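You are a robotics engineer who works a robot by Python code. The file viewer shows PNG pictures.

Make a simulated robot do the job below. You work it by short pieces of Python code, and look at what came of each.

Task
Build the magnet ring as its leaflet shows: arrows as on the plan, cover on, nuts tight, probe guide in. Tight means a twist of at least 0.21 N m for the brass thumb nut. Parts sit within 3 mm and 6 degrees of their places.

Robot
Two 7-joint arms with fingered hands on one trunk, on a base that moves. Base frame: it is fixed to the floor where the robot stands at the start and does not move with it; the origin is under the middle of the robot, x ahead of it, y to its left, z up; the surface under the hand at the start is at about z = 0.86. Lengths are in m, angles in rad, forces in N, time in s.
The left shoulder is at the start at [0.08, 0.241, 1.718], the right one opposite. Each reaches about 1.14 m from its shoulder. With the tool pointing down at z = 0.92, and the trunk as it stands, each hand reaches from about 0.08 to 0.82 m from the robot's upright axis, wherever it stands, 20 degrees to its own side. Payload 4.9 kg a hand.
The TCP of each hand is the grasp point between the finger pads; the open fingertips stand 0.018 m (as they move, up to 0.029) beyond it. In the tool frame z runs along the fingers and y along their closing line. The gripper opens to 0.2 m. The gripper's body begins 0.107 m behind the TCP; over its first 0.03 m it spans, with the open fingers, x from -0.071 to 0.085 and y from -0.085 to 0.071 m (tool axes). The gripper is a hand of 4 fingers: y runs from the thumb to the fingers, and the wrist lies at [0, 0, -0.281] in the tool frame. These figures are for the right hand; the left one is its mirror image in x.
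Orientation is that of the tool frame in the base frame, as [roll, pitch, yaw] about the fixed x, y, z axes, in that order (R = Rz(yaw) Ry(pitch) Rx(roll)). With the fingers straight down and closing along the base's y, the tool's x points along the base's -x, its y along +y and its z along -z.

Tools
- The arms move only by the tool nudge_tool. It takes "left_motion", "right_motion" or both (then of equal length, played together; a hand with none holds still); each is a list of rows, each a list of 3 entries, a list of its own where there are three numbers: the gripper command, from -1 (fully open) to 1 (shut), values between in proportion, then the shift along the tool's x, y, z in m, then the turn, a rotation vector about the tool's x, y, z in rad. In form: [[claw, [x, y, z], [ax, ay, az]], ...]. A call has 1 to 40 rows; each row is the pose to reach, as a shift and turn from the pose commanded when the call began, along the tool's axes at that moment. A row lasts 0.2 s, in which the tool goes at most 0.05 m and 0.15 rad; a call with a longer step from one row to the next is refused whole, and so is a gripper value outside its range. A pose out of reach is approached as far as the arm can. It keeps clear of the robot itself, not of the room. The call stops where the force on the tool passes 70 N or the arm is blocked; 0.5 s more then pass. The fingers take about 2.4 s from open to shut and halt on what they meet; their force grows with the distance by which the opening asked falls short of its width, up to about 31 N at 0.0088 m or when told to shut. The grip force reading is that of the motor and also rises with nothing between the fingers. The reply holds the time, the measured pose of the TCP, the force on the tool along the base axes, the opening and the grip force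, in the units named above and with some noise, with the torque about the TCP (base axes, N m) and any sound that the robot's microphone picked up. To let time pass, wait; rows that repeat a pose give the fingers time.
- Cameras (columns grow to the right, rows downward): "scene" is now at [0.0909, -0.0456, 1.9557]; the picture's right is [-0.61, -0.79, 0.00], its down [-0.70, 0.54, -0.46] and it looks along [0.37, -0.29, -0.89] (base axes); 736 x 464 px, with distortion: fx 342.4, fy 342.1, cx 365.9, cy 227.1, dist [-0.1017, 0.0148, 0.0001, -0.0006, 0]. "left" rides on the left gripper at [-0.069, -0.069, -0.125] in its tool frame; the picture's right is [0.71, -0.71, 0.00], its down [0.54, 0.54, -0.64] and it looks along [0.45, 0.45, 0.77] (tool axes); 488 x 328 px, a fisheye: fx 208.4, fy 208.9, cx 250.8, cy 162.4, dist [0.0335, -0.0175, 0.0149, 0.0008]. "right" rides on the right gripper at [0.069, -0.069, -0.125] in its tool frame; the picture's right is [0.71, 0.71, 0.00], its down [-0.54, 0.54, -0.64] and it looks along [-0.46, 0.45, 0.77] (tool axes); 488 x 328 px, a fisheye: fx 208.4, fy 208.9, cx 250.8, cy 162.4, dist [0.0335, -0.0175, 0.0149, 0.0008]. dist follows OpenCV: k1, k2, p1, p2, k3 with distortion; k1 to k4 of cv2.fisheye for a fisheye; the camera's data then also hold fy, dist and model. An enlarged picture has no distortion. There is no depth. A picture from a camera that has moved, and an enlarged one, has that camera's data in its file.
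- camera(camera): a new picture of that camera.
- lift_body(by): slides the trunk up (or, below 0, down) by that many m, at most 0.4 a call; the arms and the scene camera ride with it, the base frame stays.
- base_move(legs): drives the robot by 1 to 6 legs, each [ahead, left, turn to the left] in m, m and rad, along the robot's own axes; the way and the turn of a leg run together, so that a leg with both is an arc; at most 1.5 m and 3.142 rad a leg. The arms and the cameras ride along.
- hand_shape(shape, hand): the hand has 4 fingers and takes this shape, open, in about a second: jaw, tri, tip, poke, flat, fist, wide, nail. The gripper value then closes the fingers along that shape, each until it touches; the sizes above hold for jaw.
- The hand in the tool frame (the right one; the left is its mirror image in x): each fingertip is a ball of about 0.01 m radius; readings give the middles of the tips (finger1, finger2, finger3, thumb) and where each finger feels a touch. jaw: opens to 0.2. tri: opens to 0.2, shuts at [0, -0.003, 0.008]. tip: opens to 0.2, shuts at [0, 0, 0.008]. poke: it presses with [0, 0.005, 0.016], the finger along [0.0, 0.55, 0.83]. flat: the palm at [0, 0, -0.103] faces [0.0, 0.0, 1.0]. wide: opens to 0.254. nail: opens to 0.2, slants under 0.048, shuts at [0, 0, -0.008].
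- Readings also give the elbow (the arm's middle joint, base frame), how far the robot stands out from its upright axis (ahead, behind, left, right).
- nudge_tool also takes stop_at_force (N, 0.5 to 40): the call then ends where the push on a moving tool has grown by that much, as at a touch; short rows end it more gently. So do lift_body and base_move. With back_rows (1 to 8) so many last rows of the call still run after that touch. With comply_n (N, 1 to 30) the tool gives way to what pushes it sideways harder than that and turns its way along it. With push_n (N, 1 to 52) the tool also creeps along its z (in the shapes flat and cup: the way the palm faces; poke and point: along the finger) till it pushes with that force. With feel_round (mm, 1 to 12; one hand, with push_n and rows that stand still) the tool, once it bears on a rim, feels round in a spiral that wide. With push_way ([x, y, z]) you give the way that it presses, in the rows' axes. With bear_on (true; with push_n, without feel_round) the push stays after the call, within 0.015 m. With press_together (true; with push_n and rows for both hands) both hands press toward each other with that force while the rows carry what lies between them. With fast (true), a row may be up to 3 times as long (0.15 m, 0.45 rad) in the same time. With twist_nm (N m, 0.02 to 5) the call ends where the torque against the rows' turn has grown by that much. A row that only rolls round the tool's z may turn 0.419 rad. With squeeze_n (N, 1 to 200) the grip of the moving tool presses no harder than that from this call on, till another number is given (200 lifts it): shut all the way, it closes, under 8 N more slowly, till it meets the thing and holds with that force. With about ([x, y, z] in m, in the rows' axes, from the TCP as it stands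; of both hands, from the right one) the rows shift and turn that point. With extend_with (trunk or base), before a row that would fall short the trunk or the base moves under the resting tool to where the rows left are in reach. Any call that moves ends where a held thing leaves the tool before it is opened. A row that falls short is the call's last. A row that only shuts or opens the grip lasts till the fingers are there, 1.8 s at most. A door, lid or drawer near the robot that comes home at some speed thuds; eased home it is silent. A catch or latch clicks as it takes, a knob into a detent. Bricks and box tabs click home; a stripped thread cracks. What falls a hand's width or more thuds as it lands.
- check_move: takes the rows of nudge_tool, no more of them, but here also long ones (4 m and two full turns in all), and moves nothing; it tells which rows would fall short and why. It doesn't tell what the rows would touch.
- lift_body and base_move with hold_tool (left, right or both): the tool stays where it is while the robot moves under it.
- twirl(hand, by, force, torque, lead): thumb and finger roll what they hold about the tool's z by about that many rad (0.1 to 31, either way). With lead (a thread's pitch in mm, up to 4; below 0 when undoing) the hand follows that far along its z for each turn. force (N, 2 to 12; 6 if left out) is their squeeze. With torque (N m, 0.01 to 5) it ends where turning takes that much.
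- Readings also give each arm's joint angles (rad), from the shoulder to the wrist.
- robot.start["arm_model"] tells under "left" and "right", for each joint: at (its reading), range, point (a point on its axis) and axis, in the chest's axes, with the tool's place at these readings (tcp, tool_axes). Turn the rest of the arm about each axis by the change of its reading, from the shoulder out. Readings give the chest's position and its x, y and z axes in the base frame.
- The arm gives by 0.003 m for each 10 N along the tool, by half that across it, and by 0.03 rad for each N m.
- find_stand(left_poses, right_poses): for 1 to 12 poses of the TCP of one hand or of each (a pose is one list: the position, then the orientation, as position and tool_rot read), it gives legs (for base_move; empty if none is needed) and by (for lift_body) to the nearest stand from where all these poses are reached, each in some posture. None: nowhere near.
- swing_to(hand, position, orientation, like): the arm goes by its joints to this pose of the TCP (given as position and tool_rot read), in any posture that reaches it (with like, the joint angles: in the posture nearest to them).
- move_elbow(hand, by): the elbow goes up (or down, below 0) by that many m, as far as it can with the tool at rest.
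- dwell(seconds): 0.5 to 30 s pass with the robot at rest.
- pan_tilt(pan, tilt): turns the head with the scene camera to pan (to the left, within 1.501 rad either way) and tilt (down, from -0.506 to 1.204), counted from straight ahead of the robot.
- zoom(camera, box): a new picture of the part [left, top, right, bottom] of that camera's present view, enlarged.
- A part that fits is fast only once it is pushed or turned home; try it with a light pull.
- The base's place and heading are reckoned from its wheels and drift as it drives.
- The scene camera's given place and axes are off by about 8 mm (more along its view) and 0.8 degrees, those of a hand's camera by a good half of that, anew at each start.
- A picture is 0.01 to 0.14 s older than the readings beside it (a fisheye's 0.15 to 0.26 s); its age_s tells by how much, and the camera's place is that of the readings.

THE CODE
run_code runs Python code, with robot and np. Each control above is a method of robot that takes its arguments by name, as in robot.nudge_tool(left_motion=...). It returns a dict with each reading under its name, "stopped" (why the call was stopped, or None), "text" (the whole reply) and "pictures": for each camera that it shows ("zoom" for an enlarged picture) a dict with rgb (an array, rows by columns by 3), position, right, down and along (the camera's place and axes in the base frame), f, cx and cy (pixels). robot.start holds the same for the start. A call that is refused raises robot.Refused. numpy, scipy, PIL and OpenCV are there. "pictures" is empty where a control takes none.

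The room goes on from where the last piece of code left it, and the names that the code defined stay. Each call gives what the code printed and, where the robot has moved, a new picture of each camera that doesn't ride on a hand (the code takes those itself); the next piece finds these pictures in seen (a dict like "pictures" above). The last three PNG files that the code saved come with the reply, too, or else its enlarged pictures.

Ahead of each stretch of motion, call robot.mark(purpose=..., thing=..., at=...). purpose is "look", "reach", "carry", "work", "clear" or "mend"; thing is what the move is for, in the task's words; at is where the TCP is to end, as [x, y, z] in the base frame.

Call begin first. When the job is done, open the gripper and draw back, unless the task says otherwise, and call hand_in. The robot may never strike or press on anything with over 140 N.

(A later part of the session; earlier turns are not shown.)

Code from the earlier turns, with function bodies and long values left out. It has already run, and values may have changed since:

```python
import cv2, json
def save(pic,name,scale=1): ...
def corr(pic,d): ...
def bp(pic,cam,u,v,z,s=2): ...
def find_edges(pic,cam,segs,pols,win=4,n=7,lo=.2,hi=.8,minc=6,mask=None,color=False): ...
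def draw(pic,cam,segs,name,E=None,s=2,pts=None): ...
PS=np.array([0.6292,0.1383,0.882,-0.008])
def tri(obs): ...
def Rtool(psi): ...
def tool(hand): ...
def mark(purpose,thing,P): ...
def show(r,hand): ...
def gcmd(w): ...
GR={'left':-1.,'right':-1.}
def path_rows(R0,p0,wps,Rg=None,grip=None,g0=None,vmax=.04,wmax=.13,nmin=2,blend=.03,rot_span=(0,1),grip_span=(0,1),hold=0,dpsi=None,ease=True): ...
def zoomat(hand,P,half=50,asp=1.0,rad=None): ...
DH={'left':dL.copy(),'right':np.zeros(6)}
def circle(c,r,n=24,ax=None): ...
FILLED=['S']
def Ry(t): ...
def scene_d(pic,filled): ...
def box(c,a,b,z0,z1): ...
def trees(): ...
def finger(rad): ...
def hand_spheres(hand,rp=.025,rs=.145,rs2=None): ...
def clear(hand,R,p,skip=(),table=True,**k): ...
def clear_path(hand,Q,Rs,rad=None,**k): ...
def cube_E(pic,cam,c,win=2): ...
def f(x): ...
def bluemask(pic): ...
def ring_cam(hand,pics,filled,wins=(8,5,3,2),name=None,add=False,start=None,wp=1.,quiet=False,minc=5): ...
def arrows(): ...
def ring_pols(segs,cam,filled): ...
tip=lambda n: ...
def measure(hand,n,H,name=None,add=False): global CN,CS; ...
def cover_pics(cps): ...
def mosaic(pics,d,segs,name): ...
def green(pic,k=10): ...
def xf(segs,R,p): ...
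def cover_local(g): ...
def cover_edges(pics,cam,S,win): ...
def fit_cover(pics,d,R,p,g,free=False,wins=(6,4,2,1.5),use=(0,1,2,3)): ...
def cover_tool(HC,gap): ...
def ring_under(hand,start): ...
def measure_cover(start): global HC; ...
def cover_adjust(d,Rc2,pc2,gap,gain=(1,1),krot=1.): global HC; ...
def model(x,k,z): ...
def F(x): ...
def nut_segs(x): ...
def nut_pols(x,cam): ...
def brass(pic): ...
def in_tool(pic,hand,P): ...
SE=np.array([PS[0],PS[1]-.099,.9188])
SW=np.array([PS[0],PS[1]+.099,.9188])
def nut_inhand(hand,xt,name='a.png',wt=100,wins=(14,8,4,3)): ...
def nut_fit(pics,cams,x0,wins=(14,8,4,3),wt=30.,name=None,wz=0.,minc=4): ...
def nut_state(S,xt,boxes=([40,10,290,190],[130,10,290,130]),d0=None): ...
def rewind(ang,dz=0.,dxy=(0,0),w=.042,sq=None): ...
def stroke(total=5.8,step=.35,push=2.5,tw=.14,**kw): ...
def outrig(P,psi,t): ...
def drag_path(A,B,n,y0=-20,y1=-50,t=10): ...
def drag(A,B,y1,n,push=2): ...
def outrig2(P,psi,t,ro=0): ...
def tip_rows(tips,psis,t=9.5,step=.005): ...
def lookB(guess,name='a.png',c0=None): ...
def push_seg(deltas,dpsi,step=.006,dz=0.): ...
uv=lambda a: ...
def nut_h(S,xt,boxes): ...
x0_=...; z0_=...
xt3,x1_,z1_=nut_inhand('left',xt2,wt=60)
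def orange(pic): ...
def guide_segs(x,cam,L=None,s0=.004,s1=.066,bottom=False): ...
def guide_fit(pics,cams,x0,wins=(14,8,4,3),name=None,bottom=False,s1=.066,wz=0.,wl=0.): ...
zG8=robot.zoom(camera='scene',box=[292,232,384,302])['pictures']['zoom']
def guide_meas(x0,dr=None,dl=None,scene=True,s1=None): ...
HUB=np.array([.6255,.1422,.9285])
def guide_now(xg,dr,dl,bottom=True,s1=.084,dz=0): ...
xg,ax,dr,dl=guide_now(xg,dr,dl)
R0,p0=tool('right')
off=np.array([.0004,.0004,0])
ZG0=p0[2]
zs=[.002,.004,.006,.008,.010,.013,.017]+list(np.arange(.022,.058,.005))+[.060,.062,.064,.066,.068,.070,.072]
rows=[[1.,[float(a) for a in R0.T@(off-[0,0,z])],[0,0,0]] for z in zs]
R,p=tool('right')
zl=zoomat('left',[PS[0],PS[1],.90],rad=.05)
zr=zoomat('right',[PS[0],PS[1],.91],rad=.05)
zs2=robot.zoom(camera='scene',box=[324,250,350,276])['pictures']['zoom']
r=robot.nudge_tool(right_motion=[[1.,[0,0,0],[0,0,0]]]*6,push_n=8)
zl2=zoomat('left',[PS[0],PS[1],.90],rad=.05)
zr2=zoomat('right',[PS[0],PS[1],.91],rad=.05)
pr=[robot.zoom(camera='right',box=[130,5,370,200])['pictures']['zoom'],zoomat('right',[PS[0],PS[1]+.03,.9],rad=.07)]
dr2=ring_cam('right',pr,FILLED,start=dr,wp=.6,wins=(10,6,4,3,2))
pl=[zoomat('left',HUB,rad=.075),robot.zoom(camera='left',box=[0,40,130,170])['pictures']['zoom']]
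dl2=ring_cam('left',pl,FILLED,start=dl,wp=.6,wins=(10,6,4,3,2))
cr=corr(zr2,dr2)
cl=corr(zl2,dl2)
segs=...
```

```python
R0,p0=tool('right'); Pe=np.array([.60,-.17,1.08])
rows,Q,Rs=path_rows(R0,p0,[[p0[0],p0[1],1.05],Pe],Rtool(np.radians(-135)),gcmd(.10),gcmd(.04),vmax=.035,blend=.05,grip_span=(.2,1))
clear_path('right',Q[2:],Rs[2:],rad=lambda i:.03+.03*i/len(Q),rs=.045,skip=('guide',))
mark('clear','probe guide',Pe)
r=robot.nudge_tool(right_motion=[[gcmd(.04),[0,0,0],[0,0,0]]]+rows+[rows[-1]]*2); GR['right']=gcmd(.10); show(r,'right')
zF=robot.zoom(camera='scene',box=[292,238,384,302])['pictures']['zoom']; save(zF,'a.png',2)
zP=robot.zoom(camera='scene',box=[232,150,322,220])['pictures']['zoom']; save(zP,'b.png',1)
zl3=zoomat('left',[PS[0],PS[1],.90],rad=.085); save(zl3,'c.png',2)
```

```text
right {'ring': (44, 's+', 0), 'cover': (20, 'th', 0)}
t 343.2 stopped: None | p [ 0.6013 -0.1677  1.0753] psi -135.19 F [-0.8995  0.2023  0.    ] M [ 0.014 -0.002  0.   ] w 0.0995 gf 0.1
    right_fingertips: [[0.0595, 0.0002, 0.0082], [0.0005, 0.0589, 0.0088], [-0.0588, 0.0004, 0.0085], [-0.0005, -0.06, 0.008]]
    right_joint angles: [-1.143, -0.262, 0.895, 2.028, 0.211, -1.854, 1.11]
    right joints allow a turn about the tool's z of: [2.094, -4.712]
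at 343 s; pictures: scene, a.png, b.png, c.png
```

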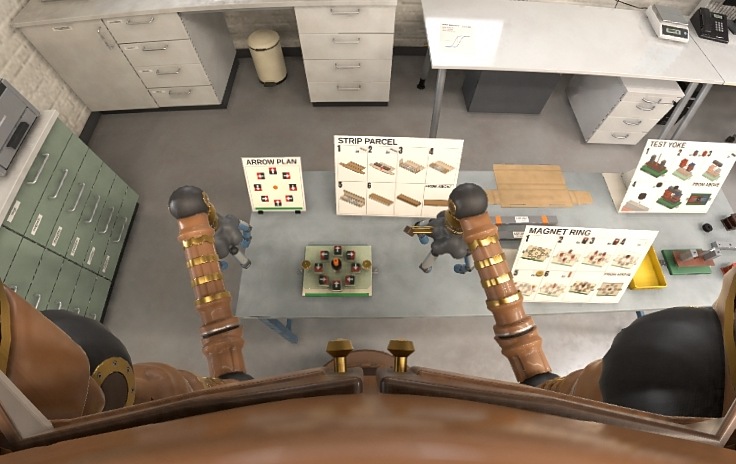

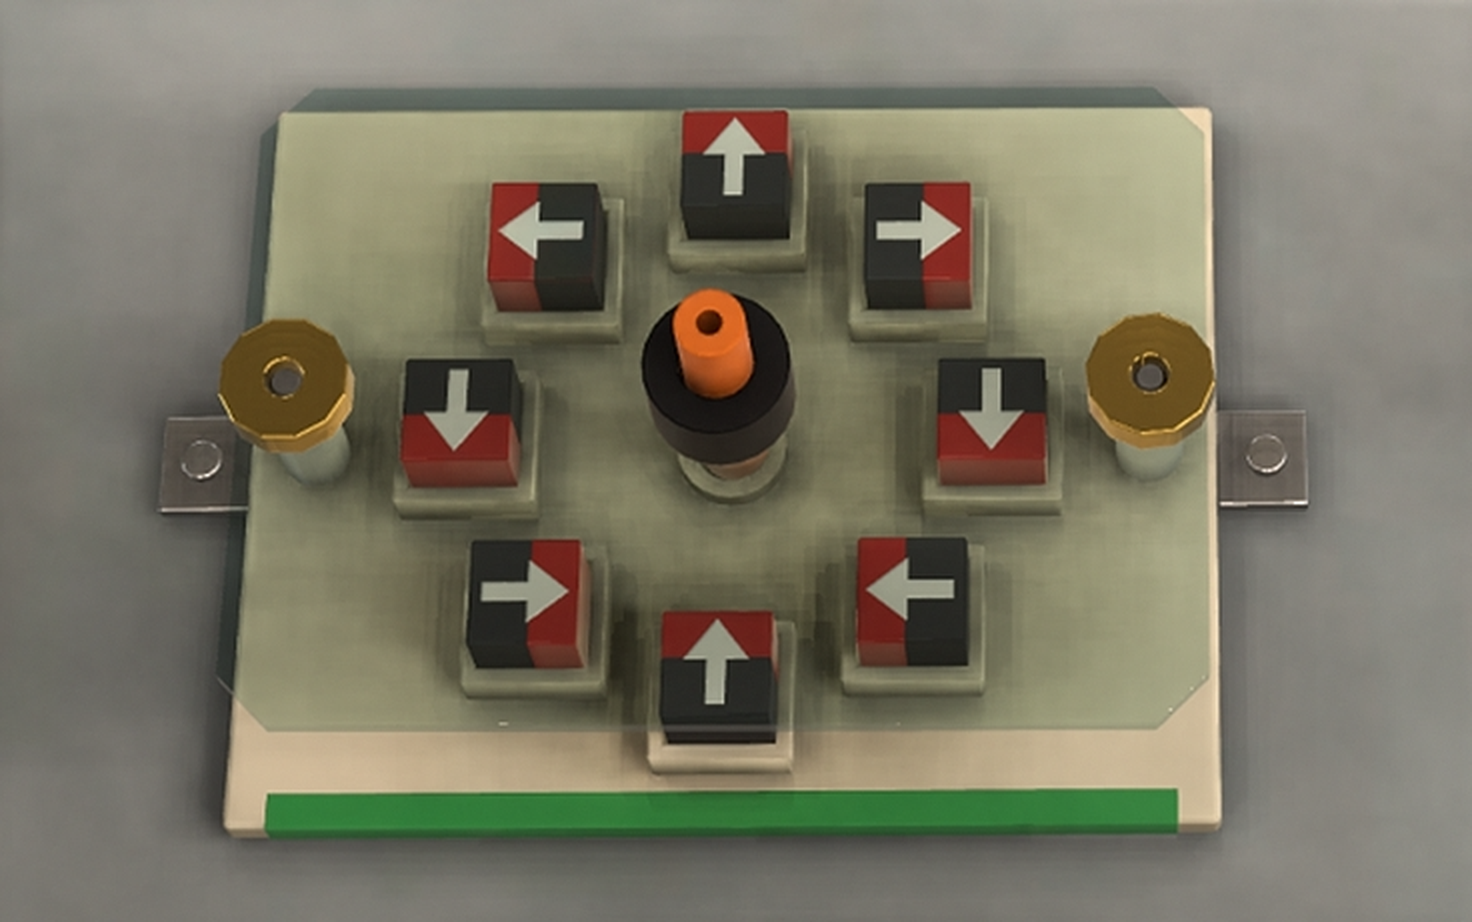

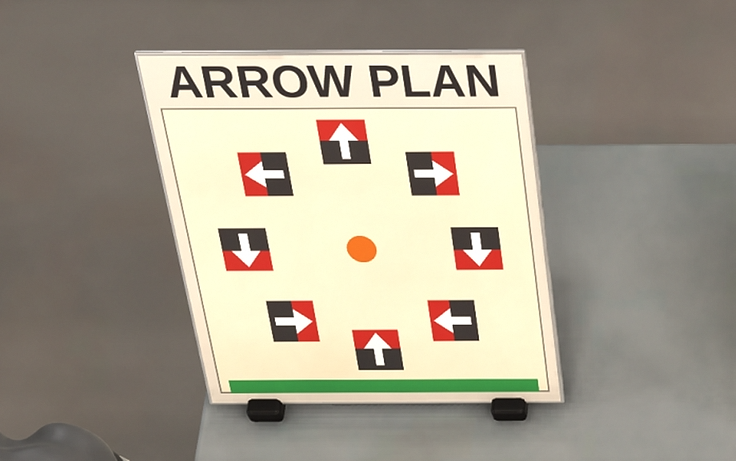

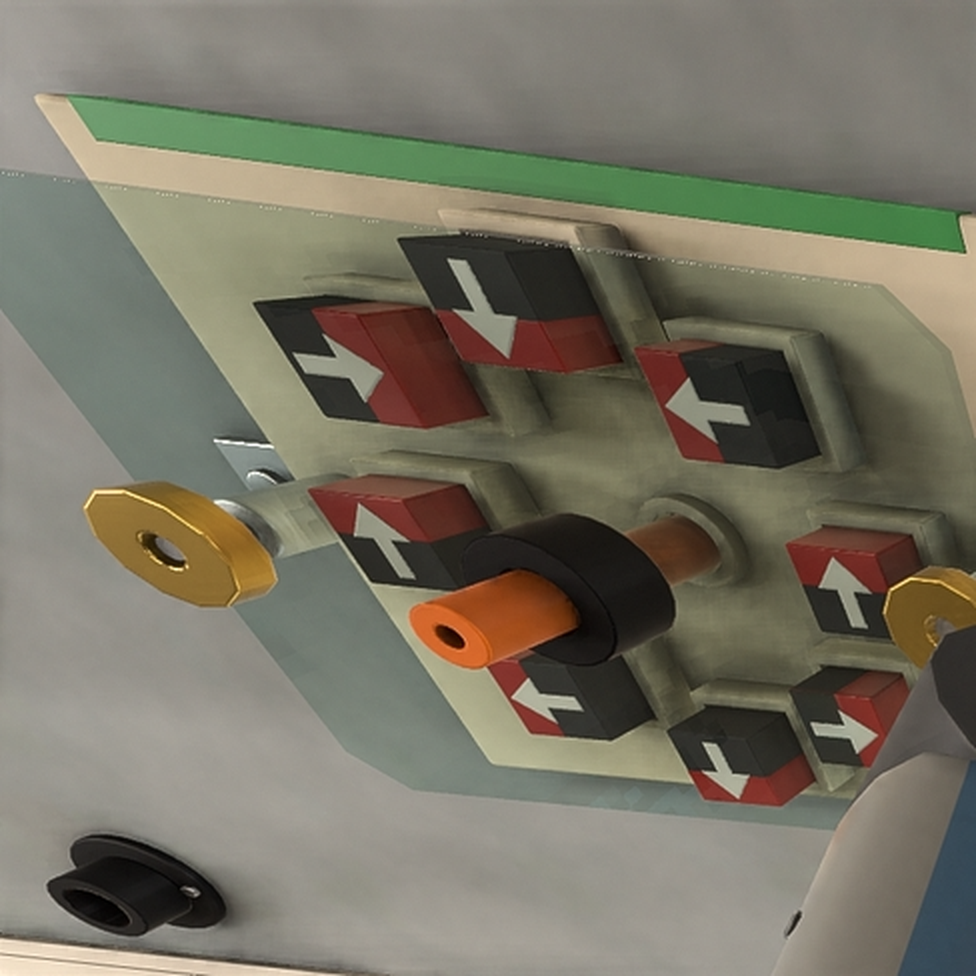

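```python
ds=scene_d(zF,FILLED)
for nm,S,box,c0 in (('A',SE,[354,256,380,276],20.4),('B',SW,[296,256,322,276],12.3)):
    z=robot.zoom(camera='scene',box=box)['pictures']['zoom']; c=corr(z,ds)
    x=nut_fit([z],[c],[S[0],S[1],.9207,np.radians(c0),0,0],wt=100,wz=1e4,wins=(10,6,4,3),name='a.png' if nm=='A' else 'b.png'); print(nm,'offset',(x[:3]-S)*1e3,'corner at tightening',c0)
pl=[zl3,robot.zoom(camera='left',box=[0,40,130,170])['pictures']['zoom']]
dl3=ring_cam('left',pl,FILLED,start=dl2,wp=.6,wins=(10,6,4,3,2))
print('guide top',tri([(zF,corr(zF,ds),709,322),(zl3,corr(zl3,dl3),449,635)]),'centre',PS[:2])
```

```text
scene d [ -3.1244   0.3867 -19.0824  -2.5486   2.9887   1.3594] 580 0.11473555893576116
nut top [0.6252 0.0432 0.9207] corner 21.2 tilt [-0.102  -0.0151] n 118 med 0.27
A offset [ 0.2862 -0.0976  1.8922] corner at tightening 20.4
nut top [0.6254 0.2413 0.9207] corner 14.9 tilt [-0.1023  0.0277] n 117 med 0.19
B offset [0.4493 0.013  1.8959] corner at tightening 12.3
ring [(585, 590), (416, 424)] med 0.15 d-d0 [-0.6424  0.0981  0.6284  0.4236 -0.0087  0.6538]
guide top [0.6254 0.1416 0.9536] centre [0.6249 0.1423]
at 343 s; pictures: a.png, b.png
```

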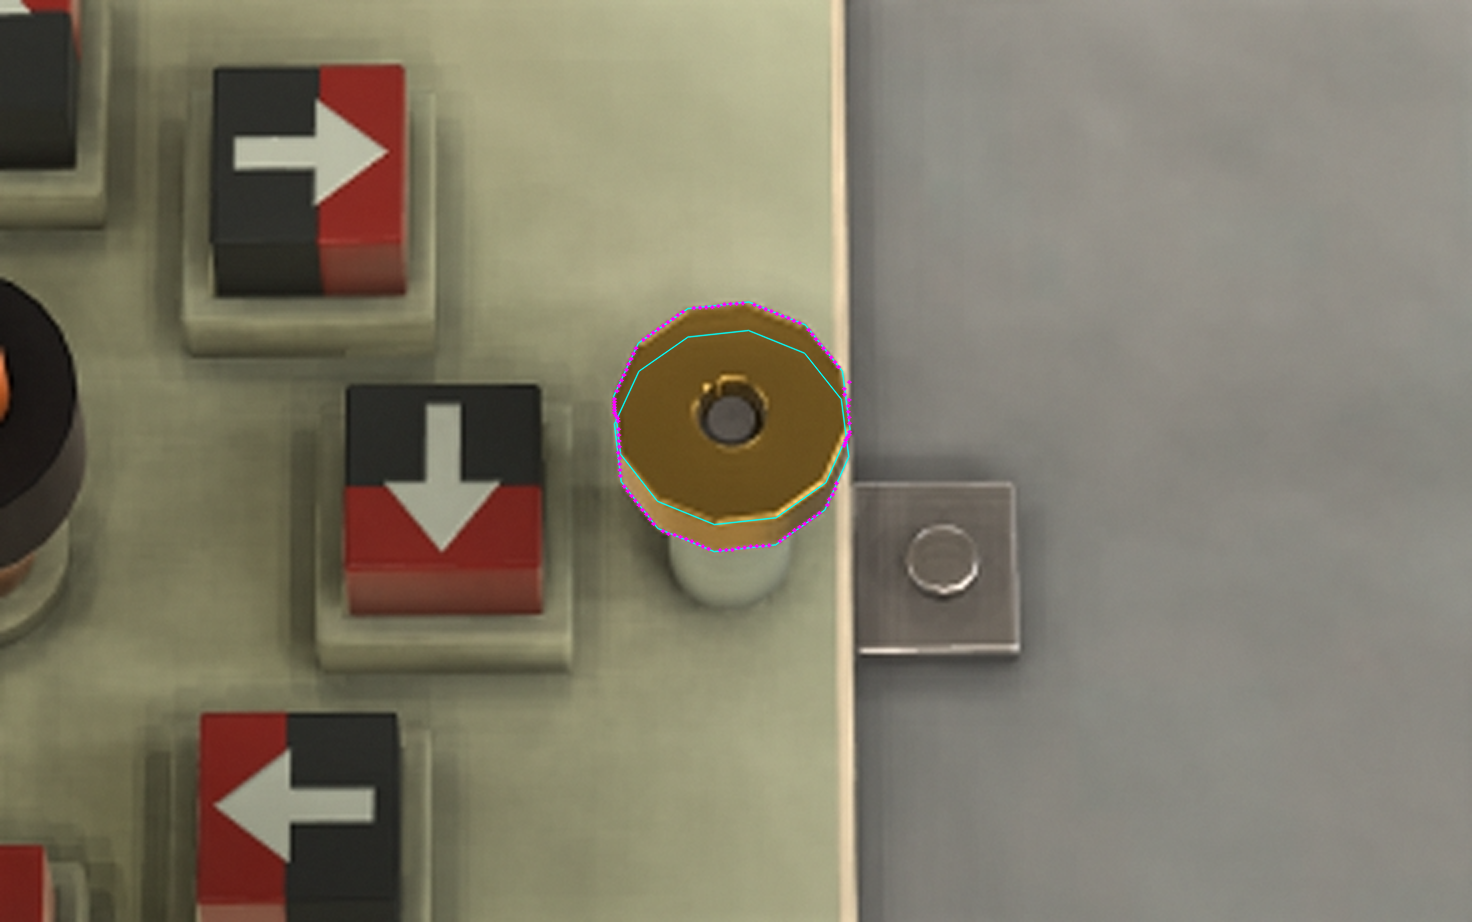

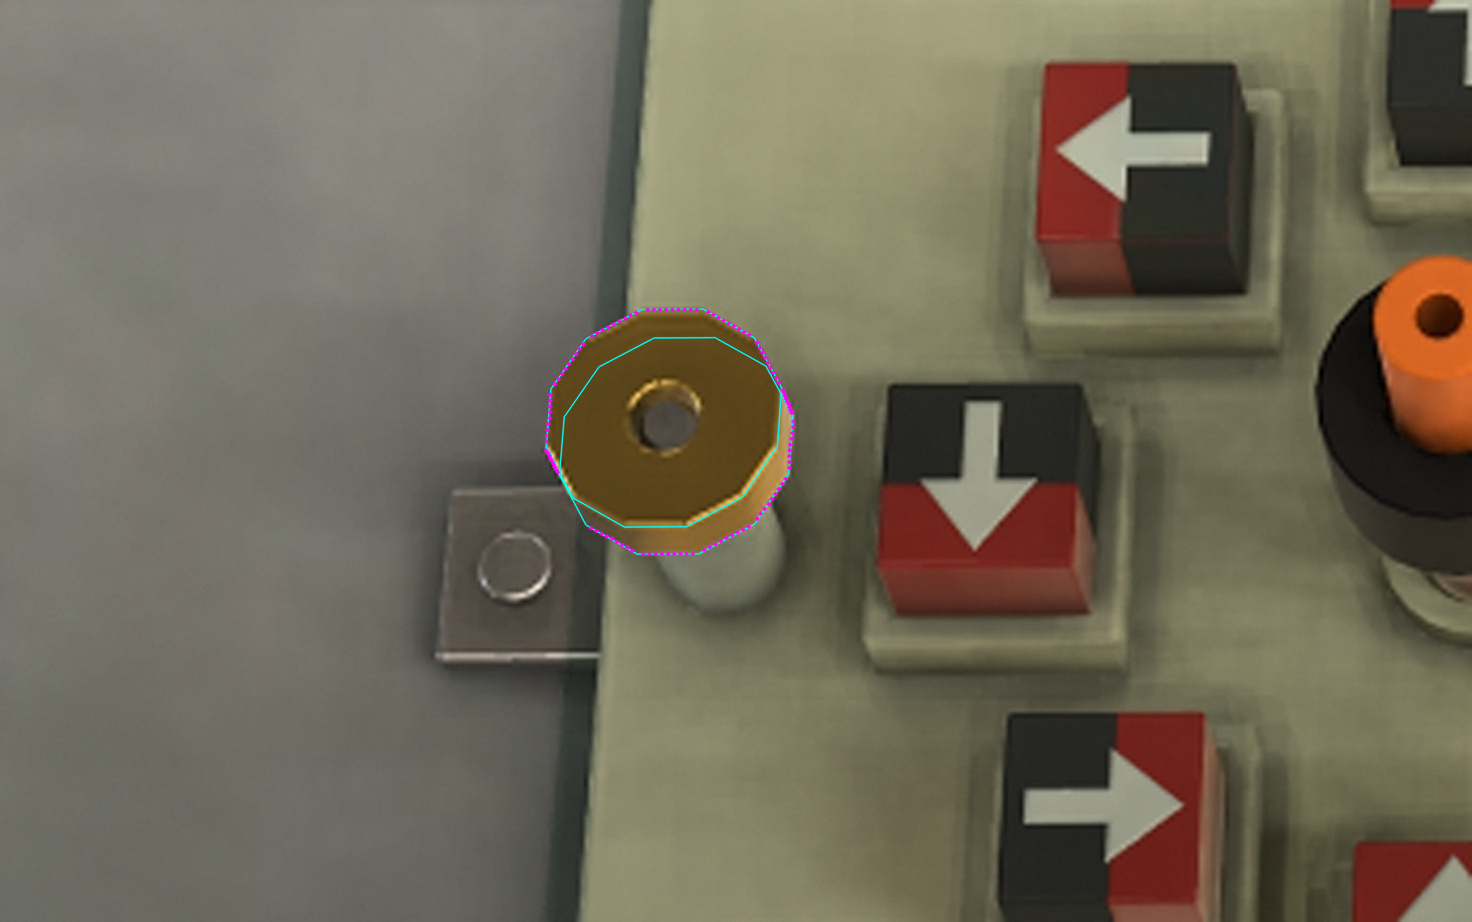

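```python
for nm,z_,x_ in (('seated',z0_,x0_),('tightened',z1_,x1_)):
    c=corr(z_,DH['left']); 
    A_=np.array([PS[0]-.03,PS[1]+.115,.869]); B_=np.array([PS[0]+.085,PS[1]+.115,.869])
    segs=[(A_+(B_-A_)*k/12,A_+(B_-A_)*(k+1)/12) for k in range(12)]
    mk=cv2.dilate(((brass(z_)<-8)|(brass(z_)>35)).astype(np.uint8),np.ones((9,9)))>0
    E=find_edges(z_,c,segs,[0]*12,win=22,n=5,minc=5,mask=mk)
    P=np.array([bp(z_,c,e[1],e[2],.869,s=1) for e in E])
    best=None
    for i in range(len(P)):
        for j in range(i):
            if abs(P[i,0]-P[j,0])<.04: continue
            k=(P[i,1]-P[j,1])/(P[i,0]-P[j,0]); inl=np.abs(P[:,1]-P[j,1]-k*(P[:,0]-P[j,0]))<.0003
            if best is None or inl.sum()>best.sum(): best=inl
    k=np.polyfit(P[best,0],P[best,1],1)[0]; a=np.degrees(np.arctan(k))
    print(nm,'edge reads %.2f deg (n %d)'%(a,best.sum()),'nut corner against the plate %.1f'%((np.degrees(x_[3])-a)%30))
    draw(z_,c,segs,'a.png' if nm=='seated' else 'b.png',E[best])
print('ring yaw',np.degrees(PS[3:]))
```

```text
seated edge reads 2.62 deg (n 16) nut corner against the plate 12.8
tightened edge reads 0.11 deg (n 18) nut corner against the plate 12.2
ring yaw [-0.064]
at 343 s; pictures: a.png, b.png
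```

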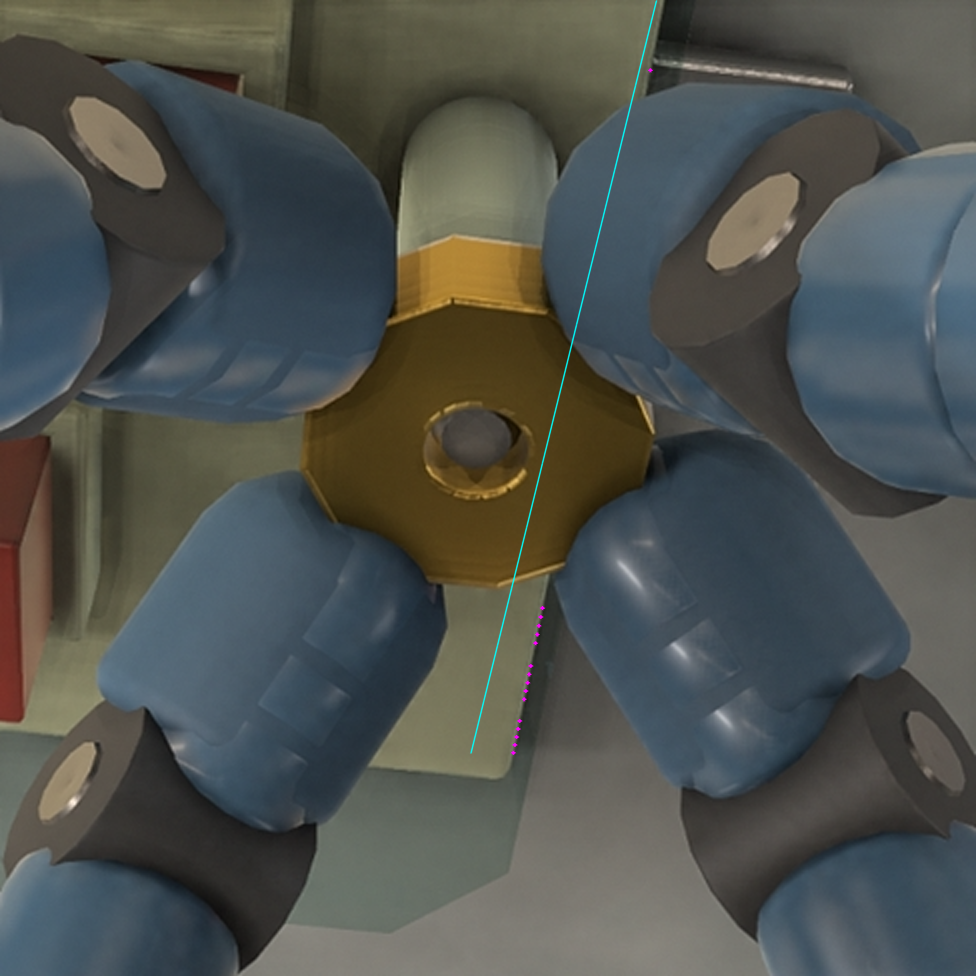

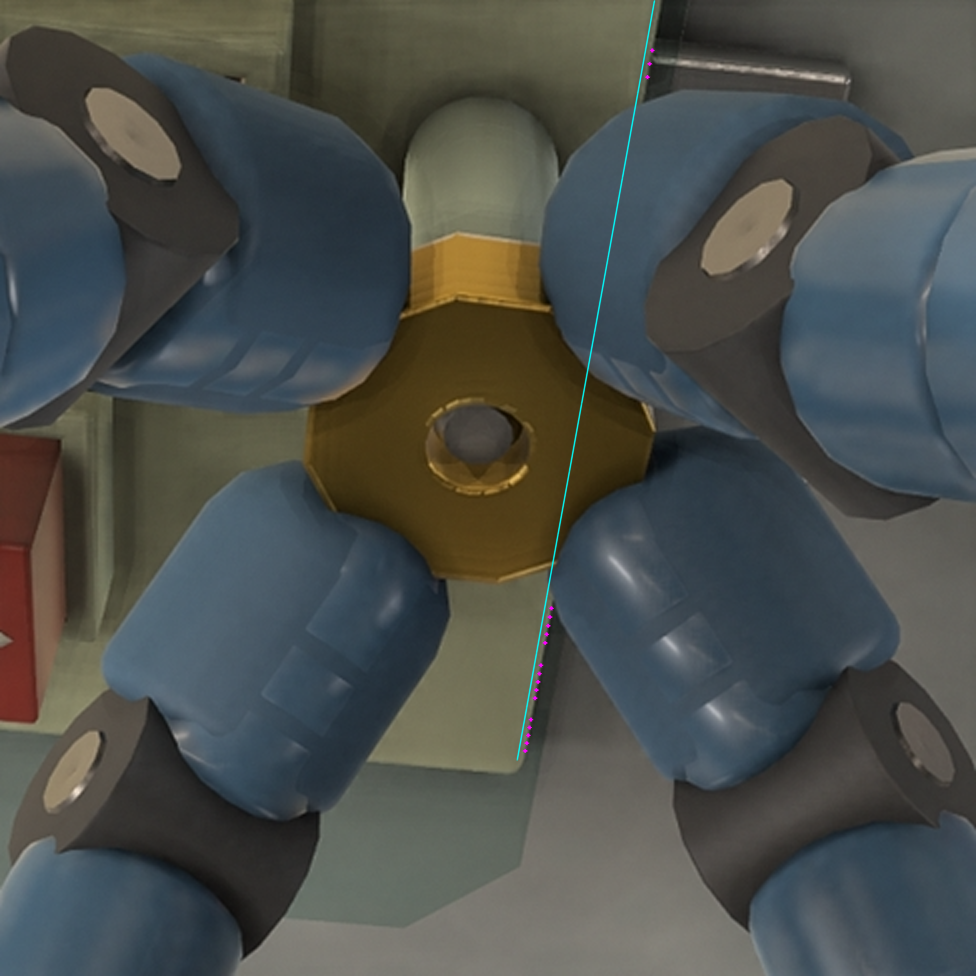

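```python
c=corr(z1_,DH['left'])
for a_,b_ in (((304,462),(655,432)),((456,298),(497,582))):
    P,Q_=bp(z1_,c,*a_,.9207),bp(z1_,c,*b_,.9207); print('loaded diagonal',np.degrees(np.arctan2(*(Q_-P)[1::-1]))%30,np.linalg.norm(Q_-P))
def nut_angles(z,d,which):
    for nm,S,c0 in which:
        c=corr(z,d); x=nut_fit([z],[c],[S[0],S[1],.9207,np.radians(c0),0,0],wt=300,wz=1e4,wins=(10,6,4,3))
print('t=330'); nut_angles(zG8,scene_d(zG8,FILLED),[('B',SW,14)])
print('t=343'); nut_angles(zF,ds,[('A',SE,21),('B',SW,14)])
r=robot.dwell(seconds=10); print('t',r['t'])
for nm,S,box,c0 in (('A',SE,[354,256,380,276],21),('B',SW,[296,256,322,276],14)):
    z=robot.zoom(camera='scene',box=box)['pictures']['zoom']; nut_angles(z,ds,[(nm,S,c0)])
zF2=robot.zoom(camera='scene',box=[292,238,384,302])['pictures']['zoom']; save(zF2,'a.png',2)
```

```text
loaded diagonal 12.888099079803226 0.029930049451452216
loaded diagonal 13.464755673676557 0.02934787877880307
t=330
scene d [ -5.7415   3.5205 -20.1087   0.1748   5.25     1.3431] 316 0.09676968019112753
nut top [0.6254 0.2416 0.9207] corner 14.7 tilt [-0.0132 -0.0052] n 112 med 0.24
t=343
nut top [0.6252 0.0435 0.9207] corner 21.1 tilt [ 0.0078 -0.0068] n 115 med 0.30
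nut top [0.6254 0.2415 0.9207] corner 15.3 tilt [-0.0022 -0.0006] n 112 med 0.23
t 353.2
nut top [0.6252 0.0432 0.9207] corner 21.3 tilt [-0.0094 -0.0005] n 118 med 0.24
nut top [0.6254 0.2413 0.9207] corner 14.7 tilt [-0.0173 -0.003 ] n 117 med 0.20
at 353 s; pictures: scene, a.png
```

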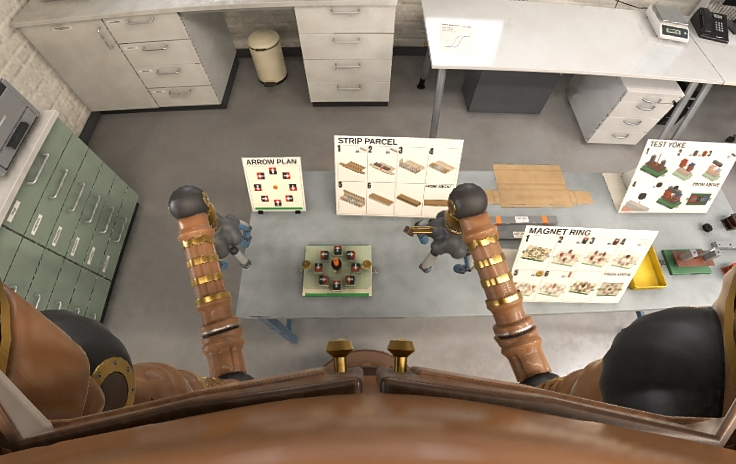

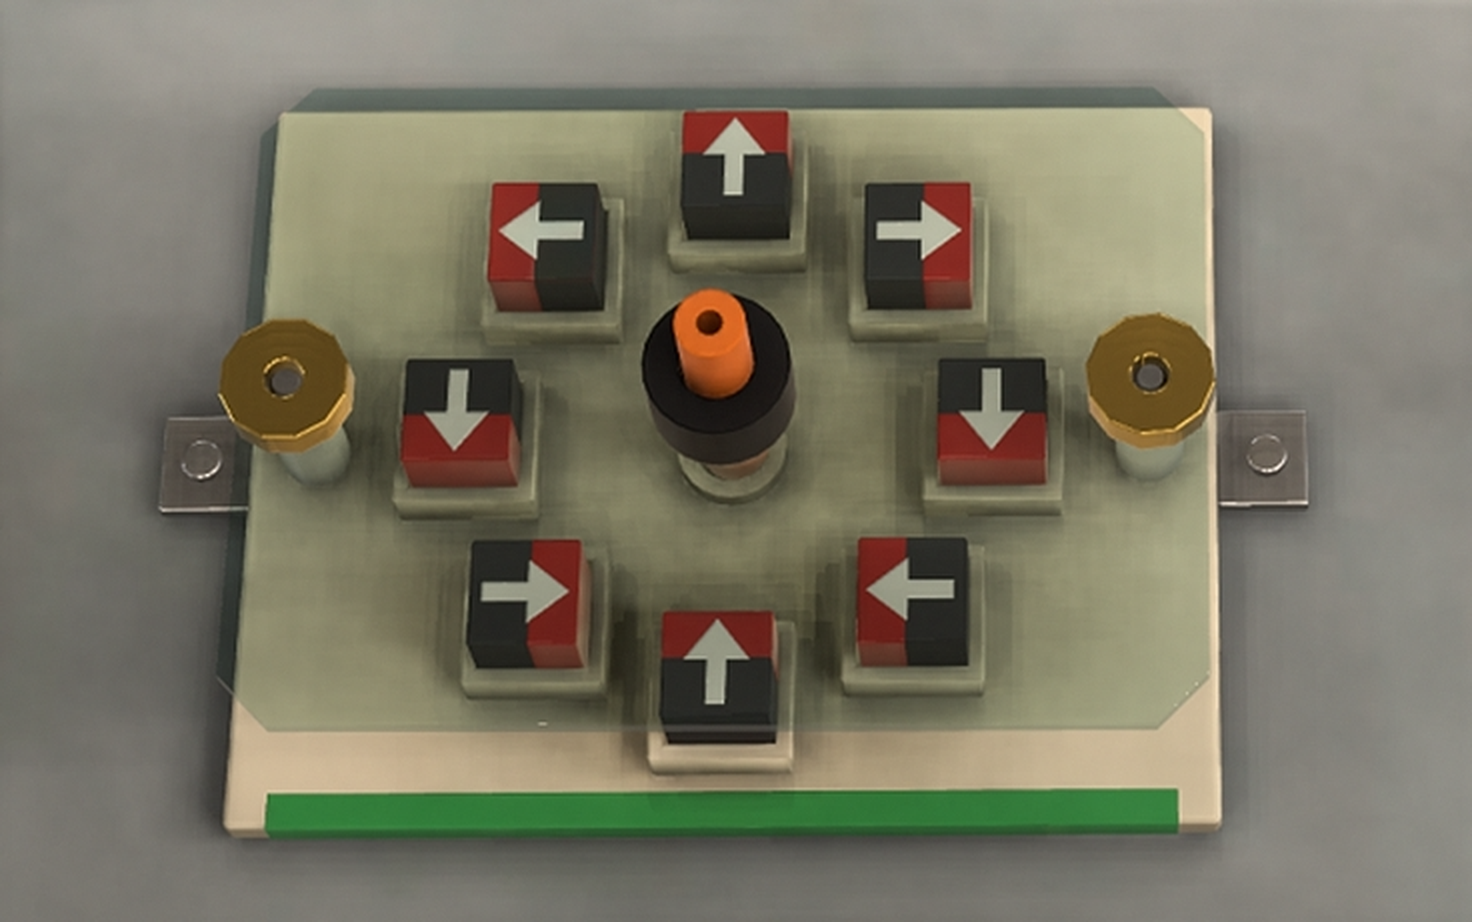

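Request:
hand_in()

```text
Handed in.
```

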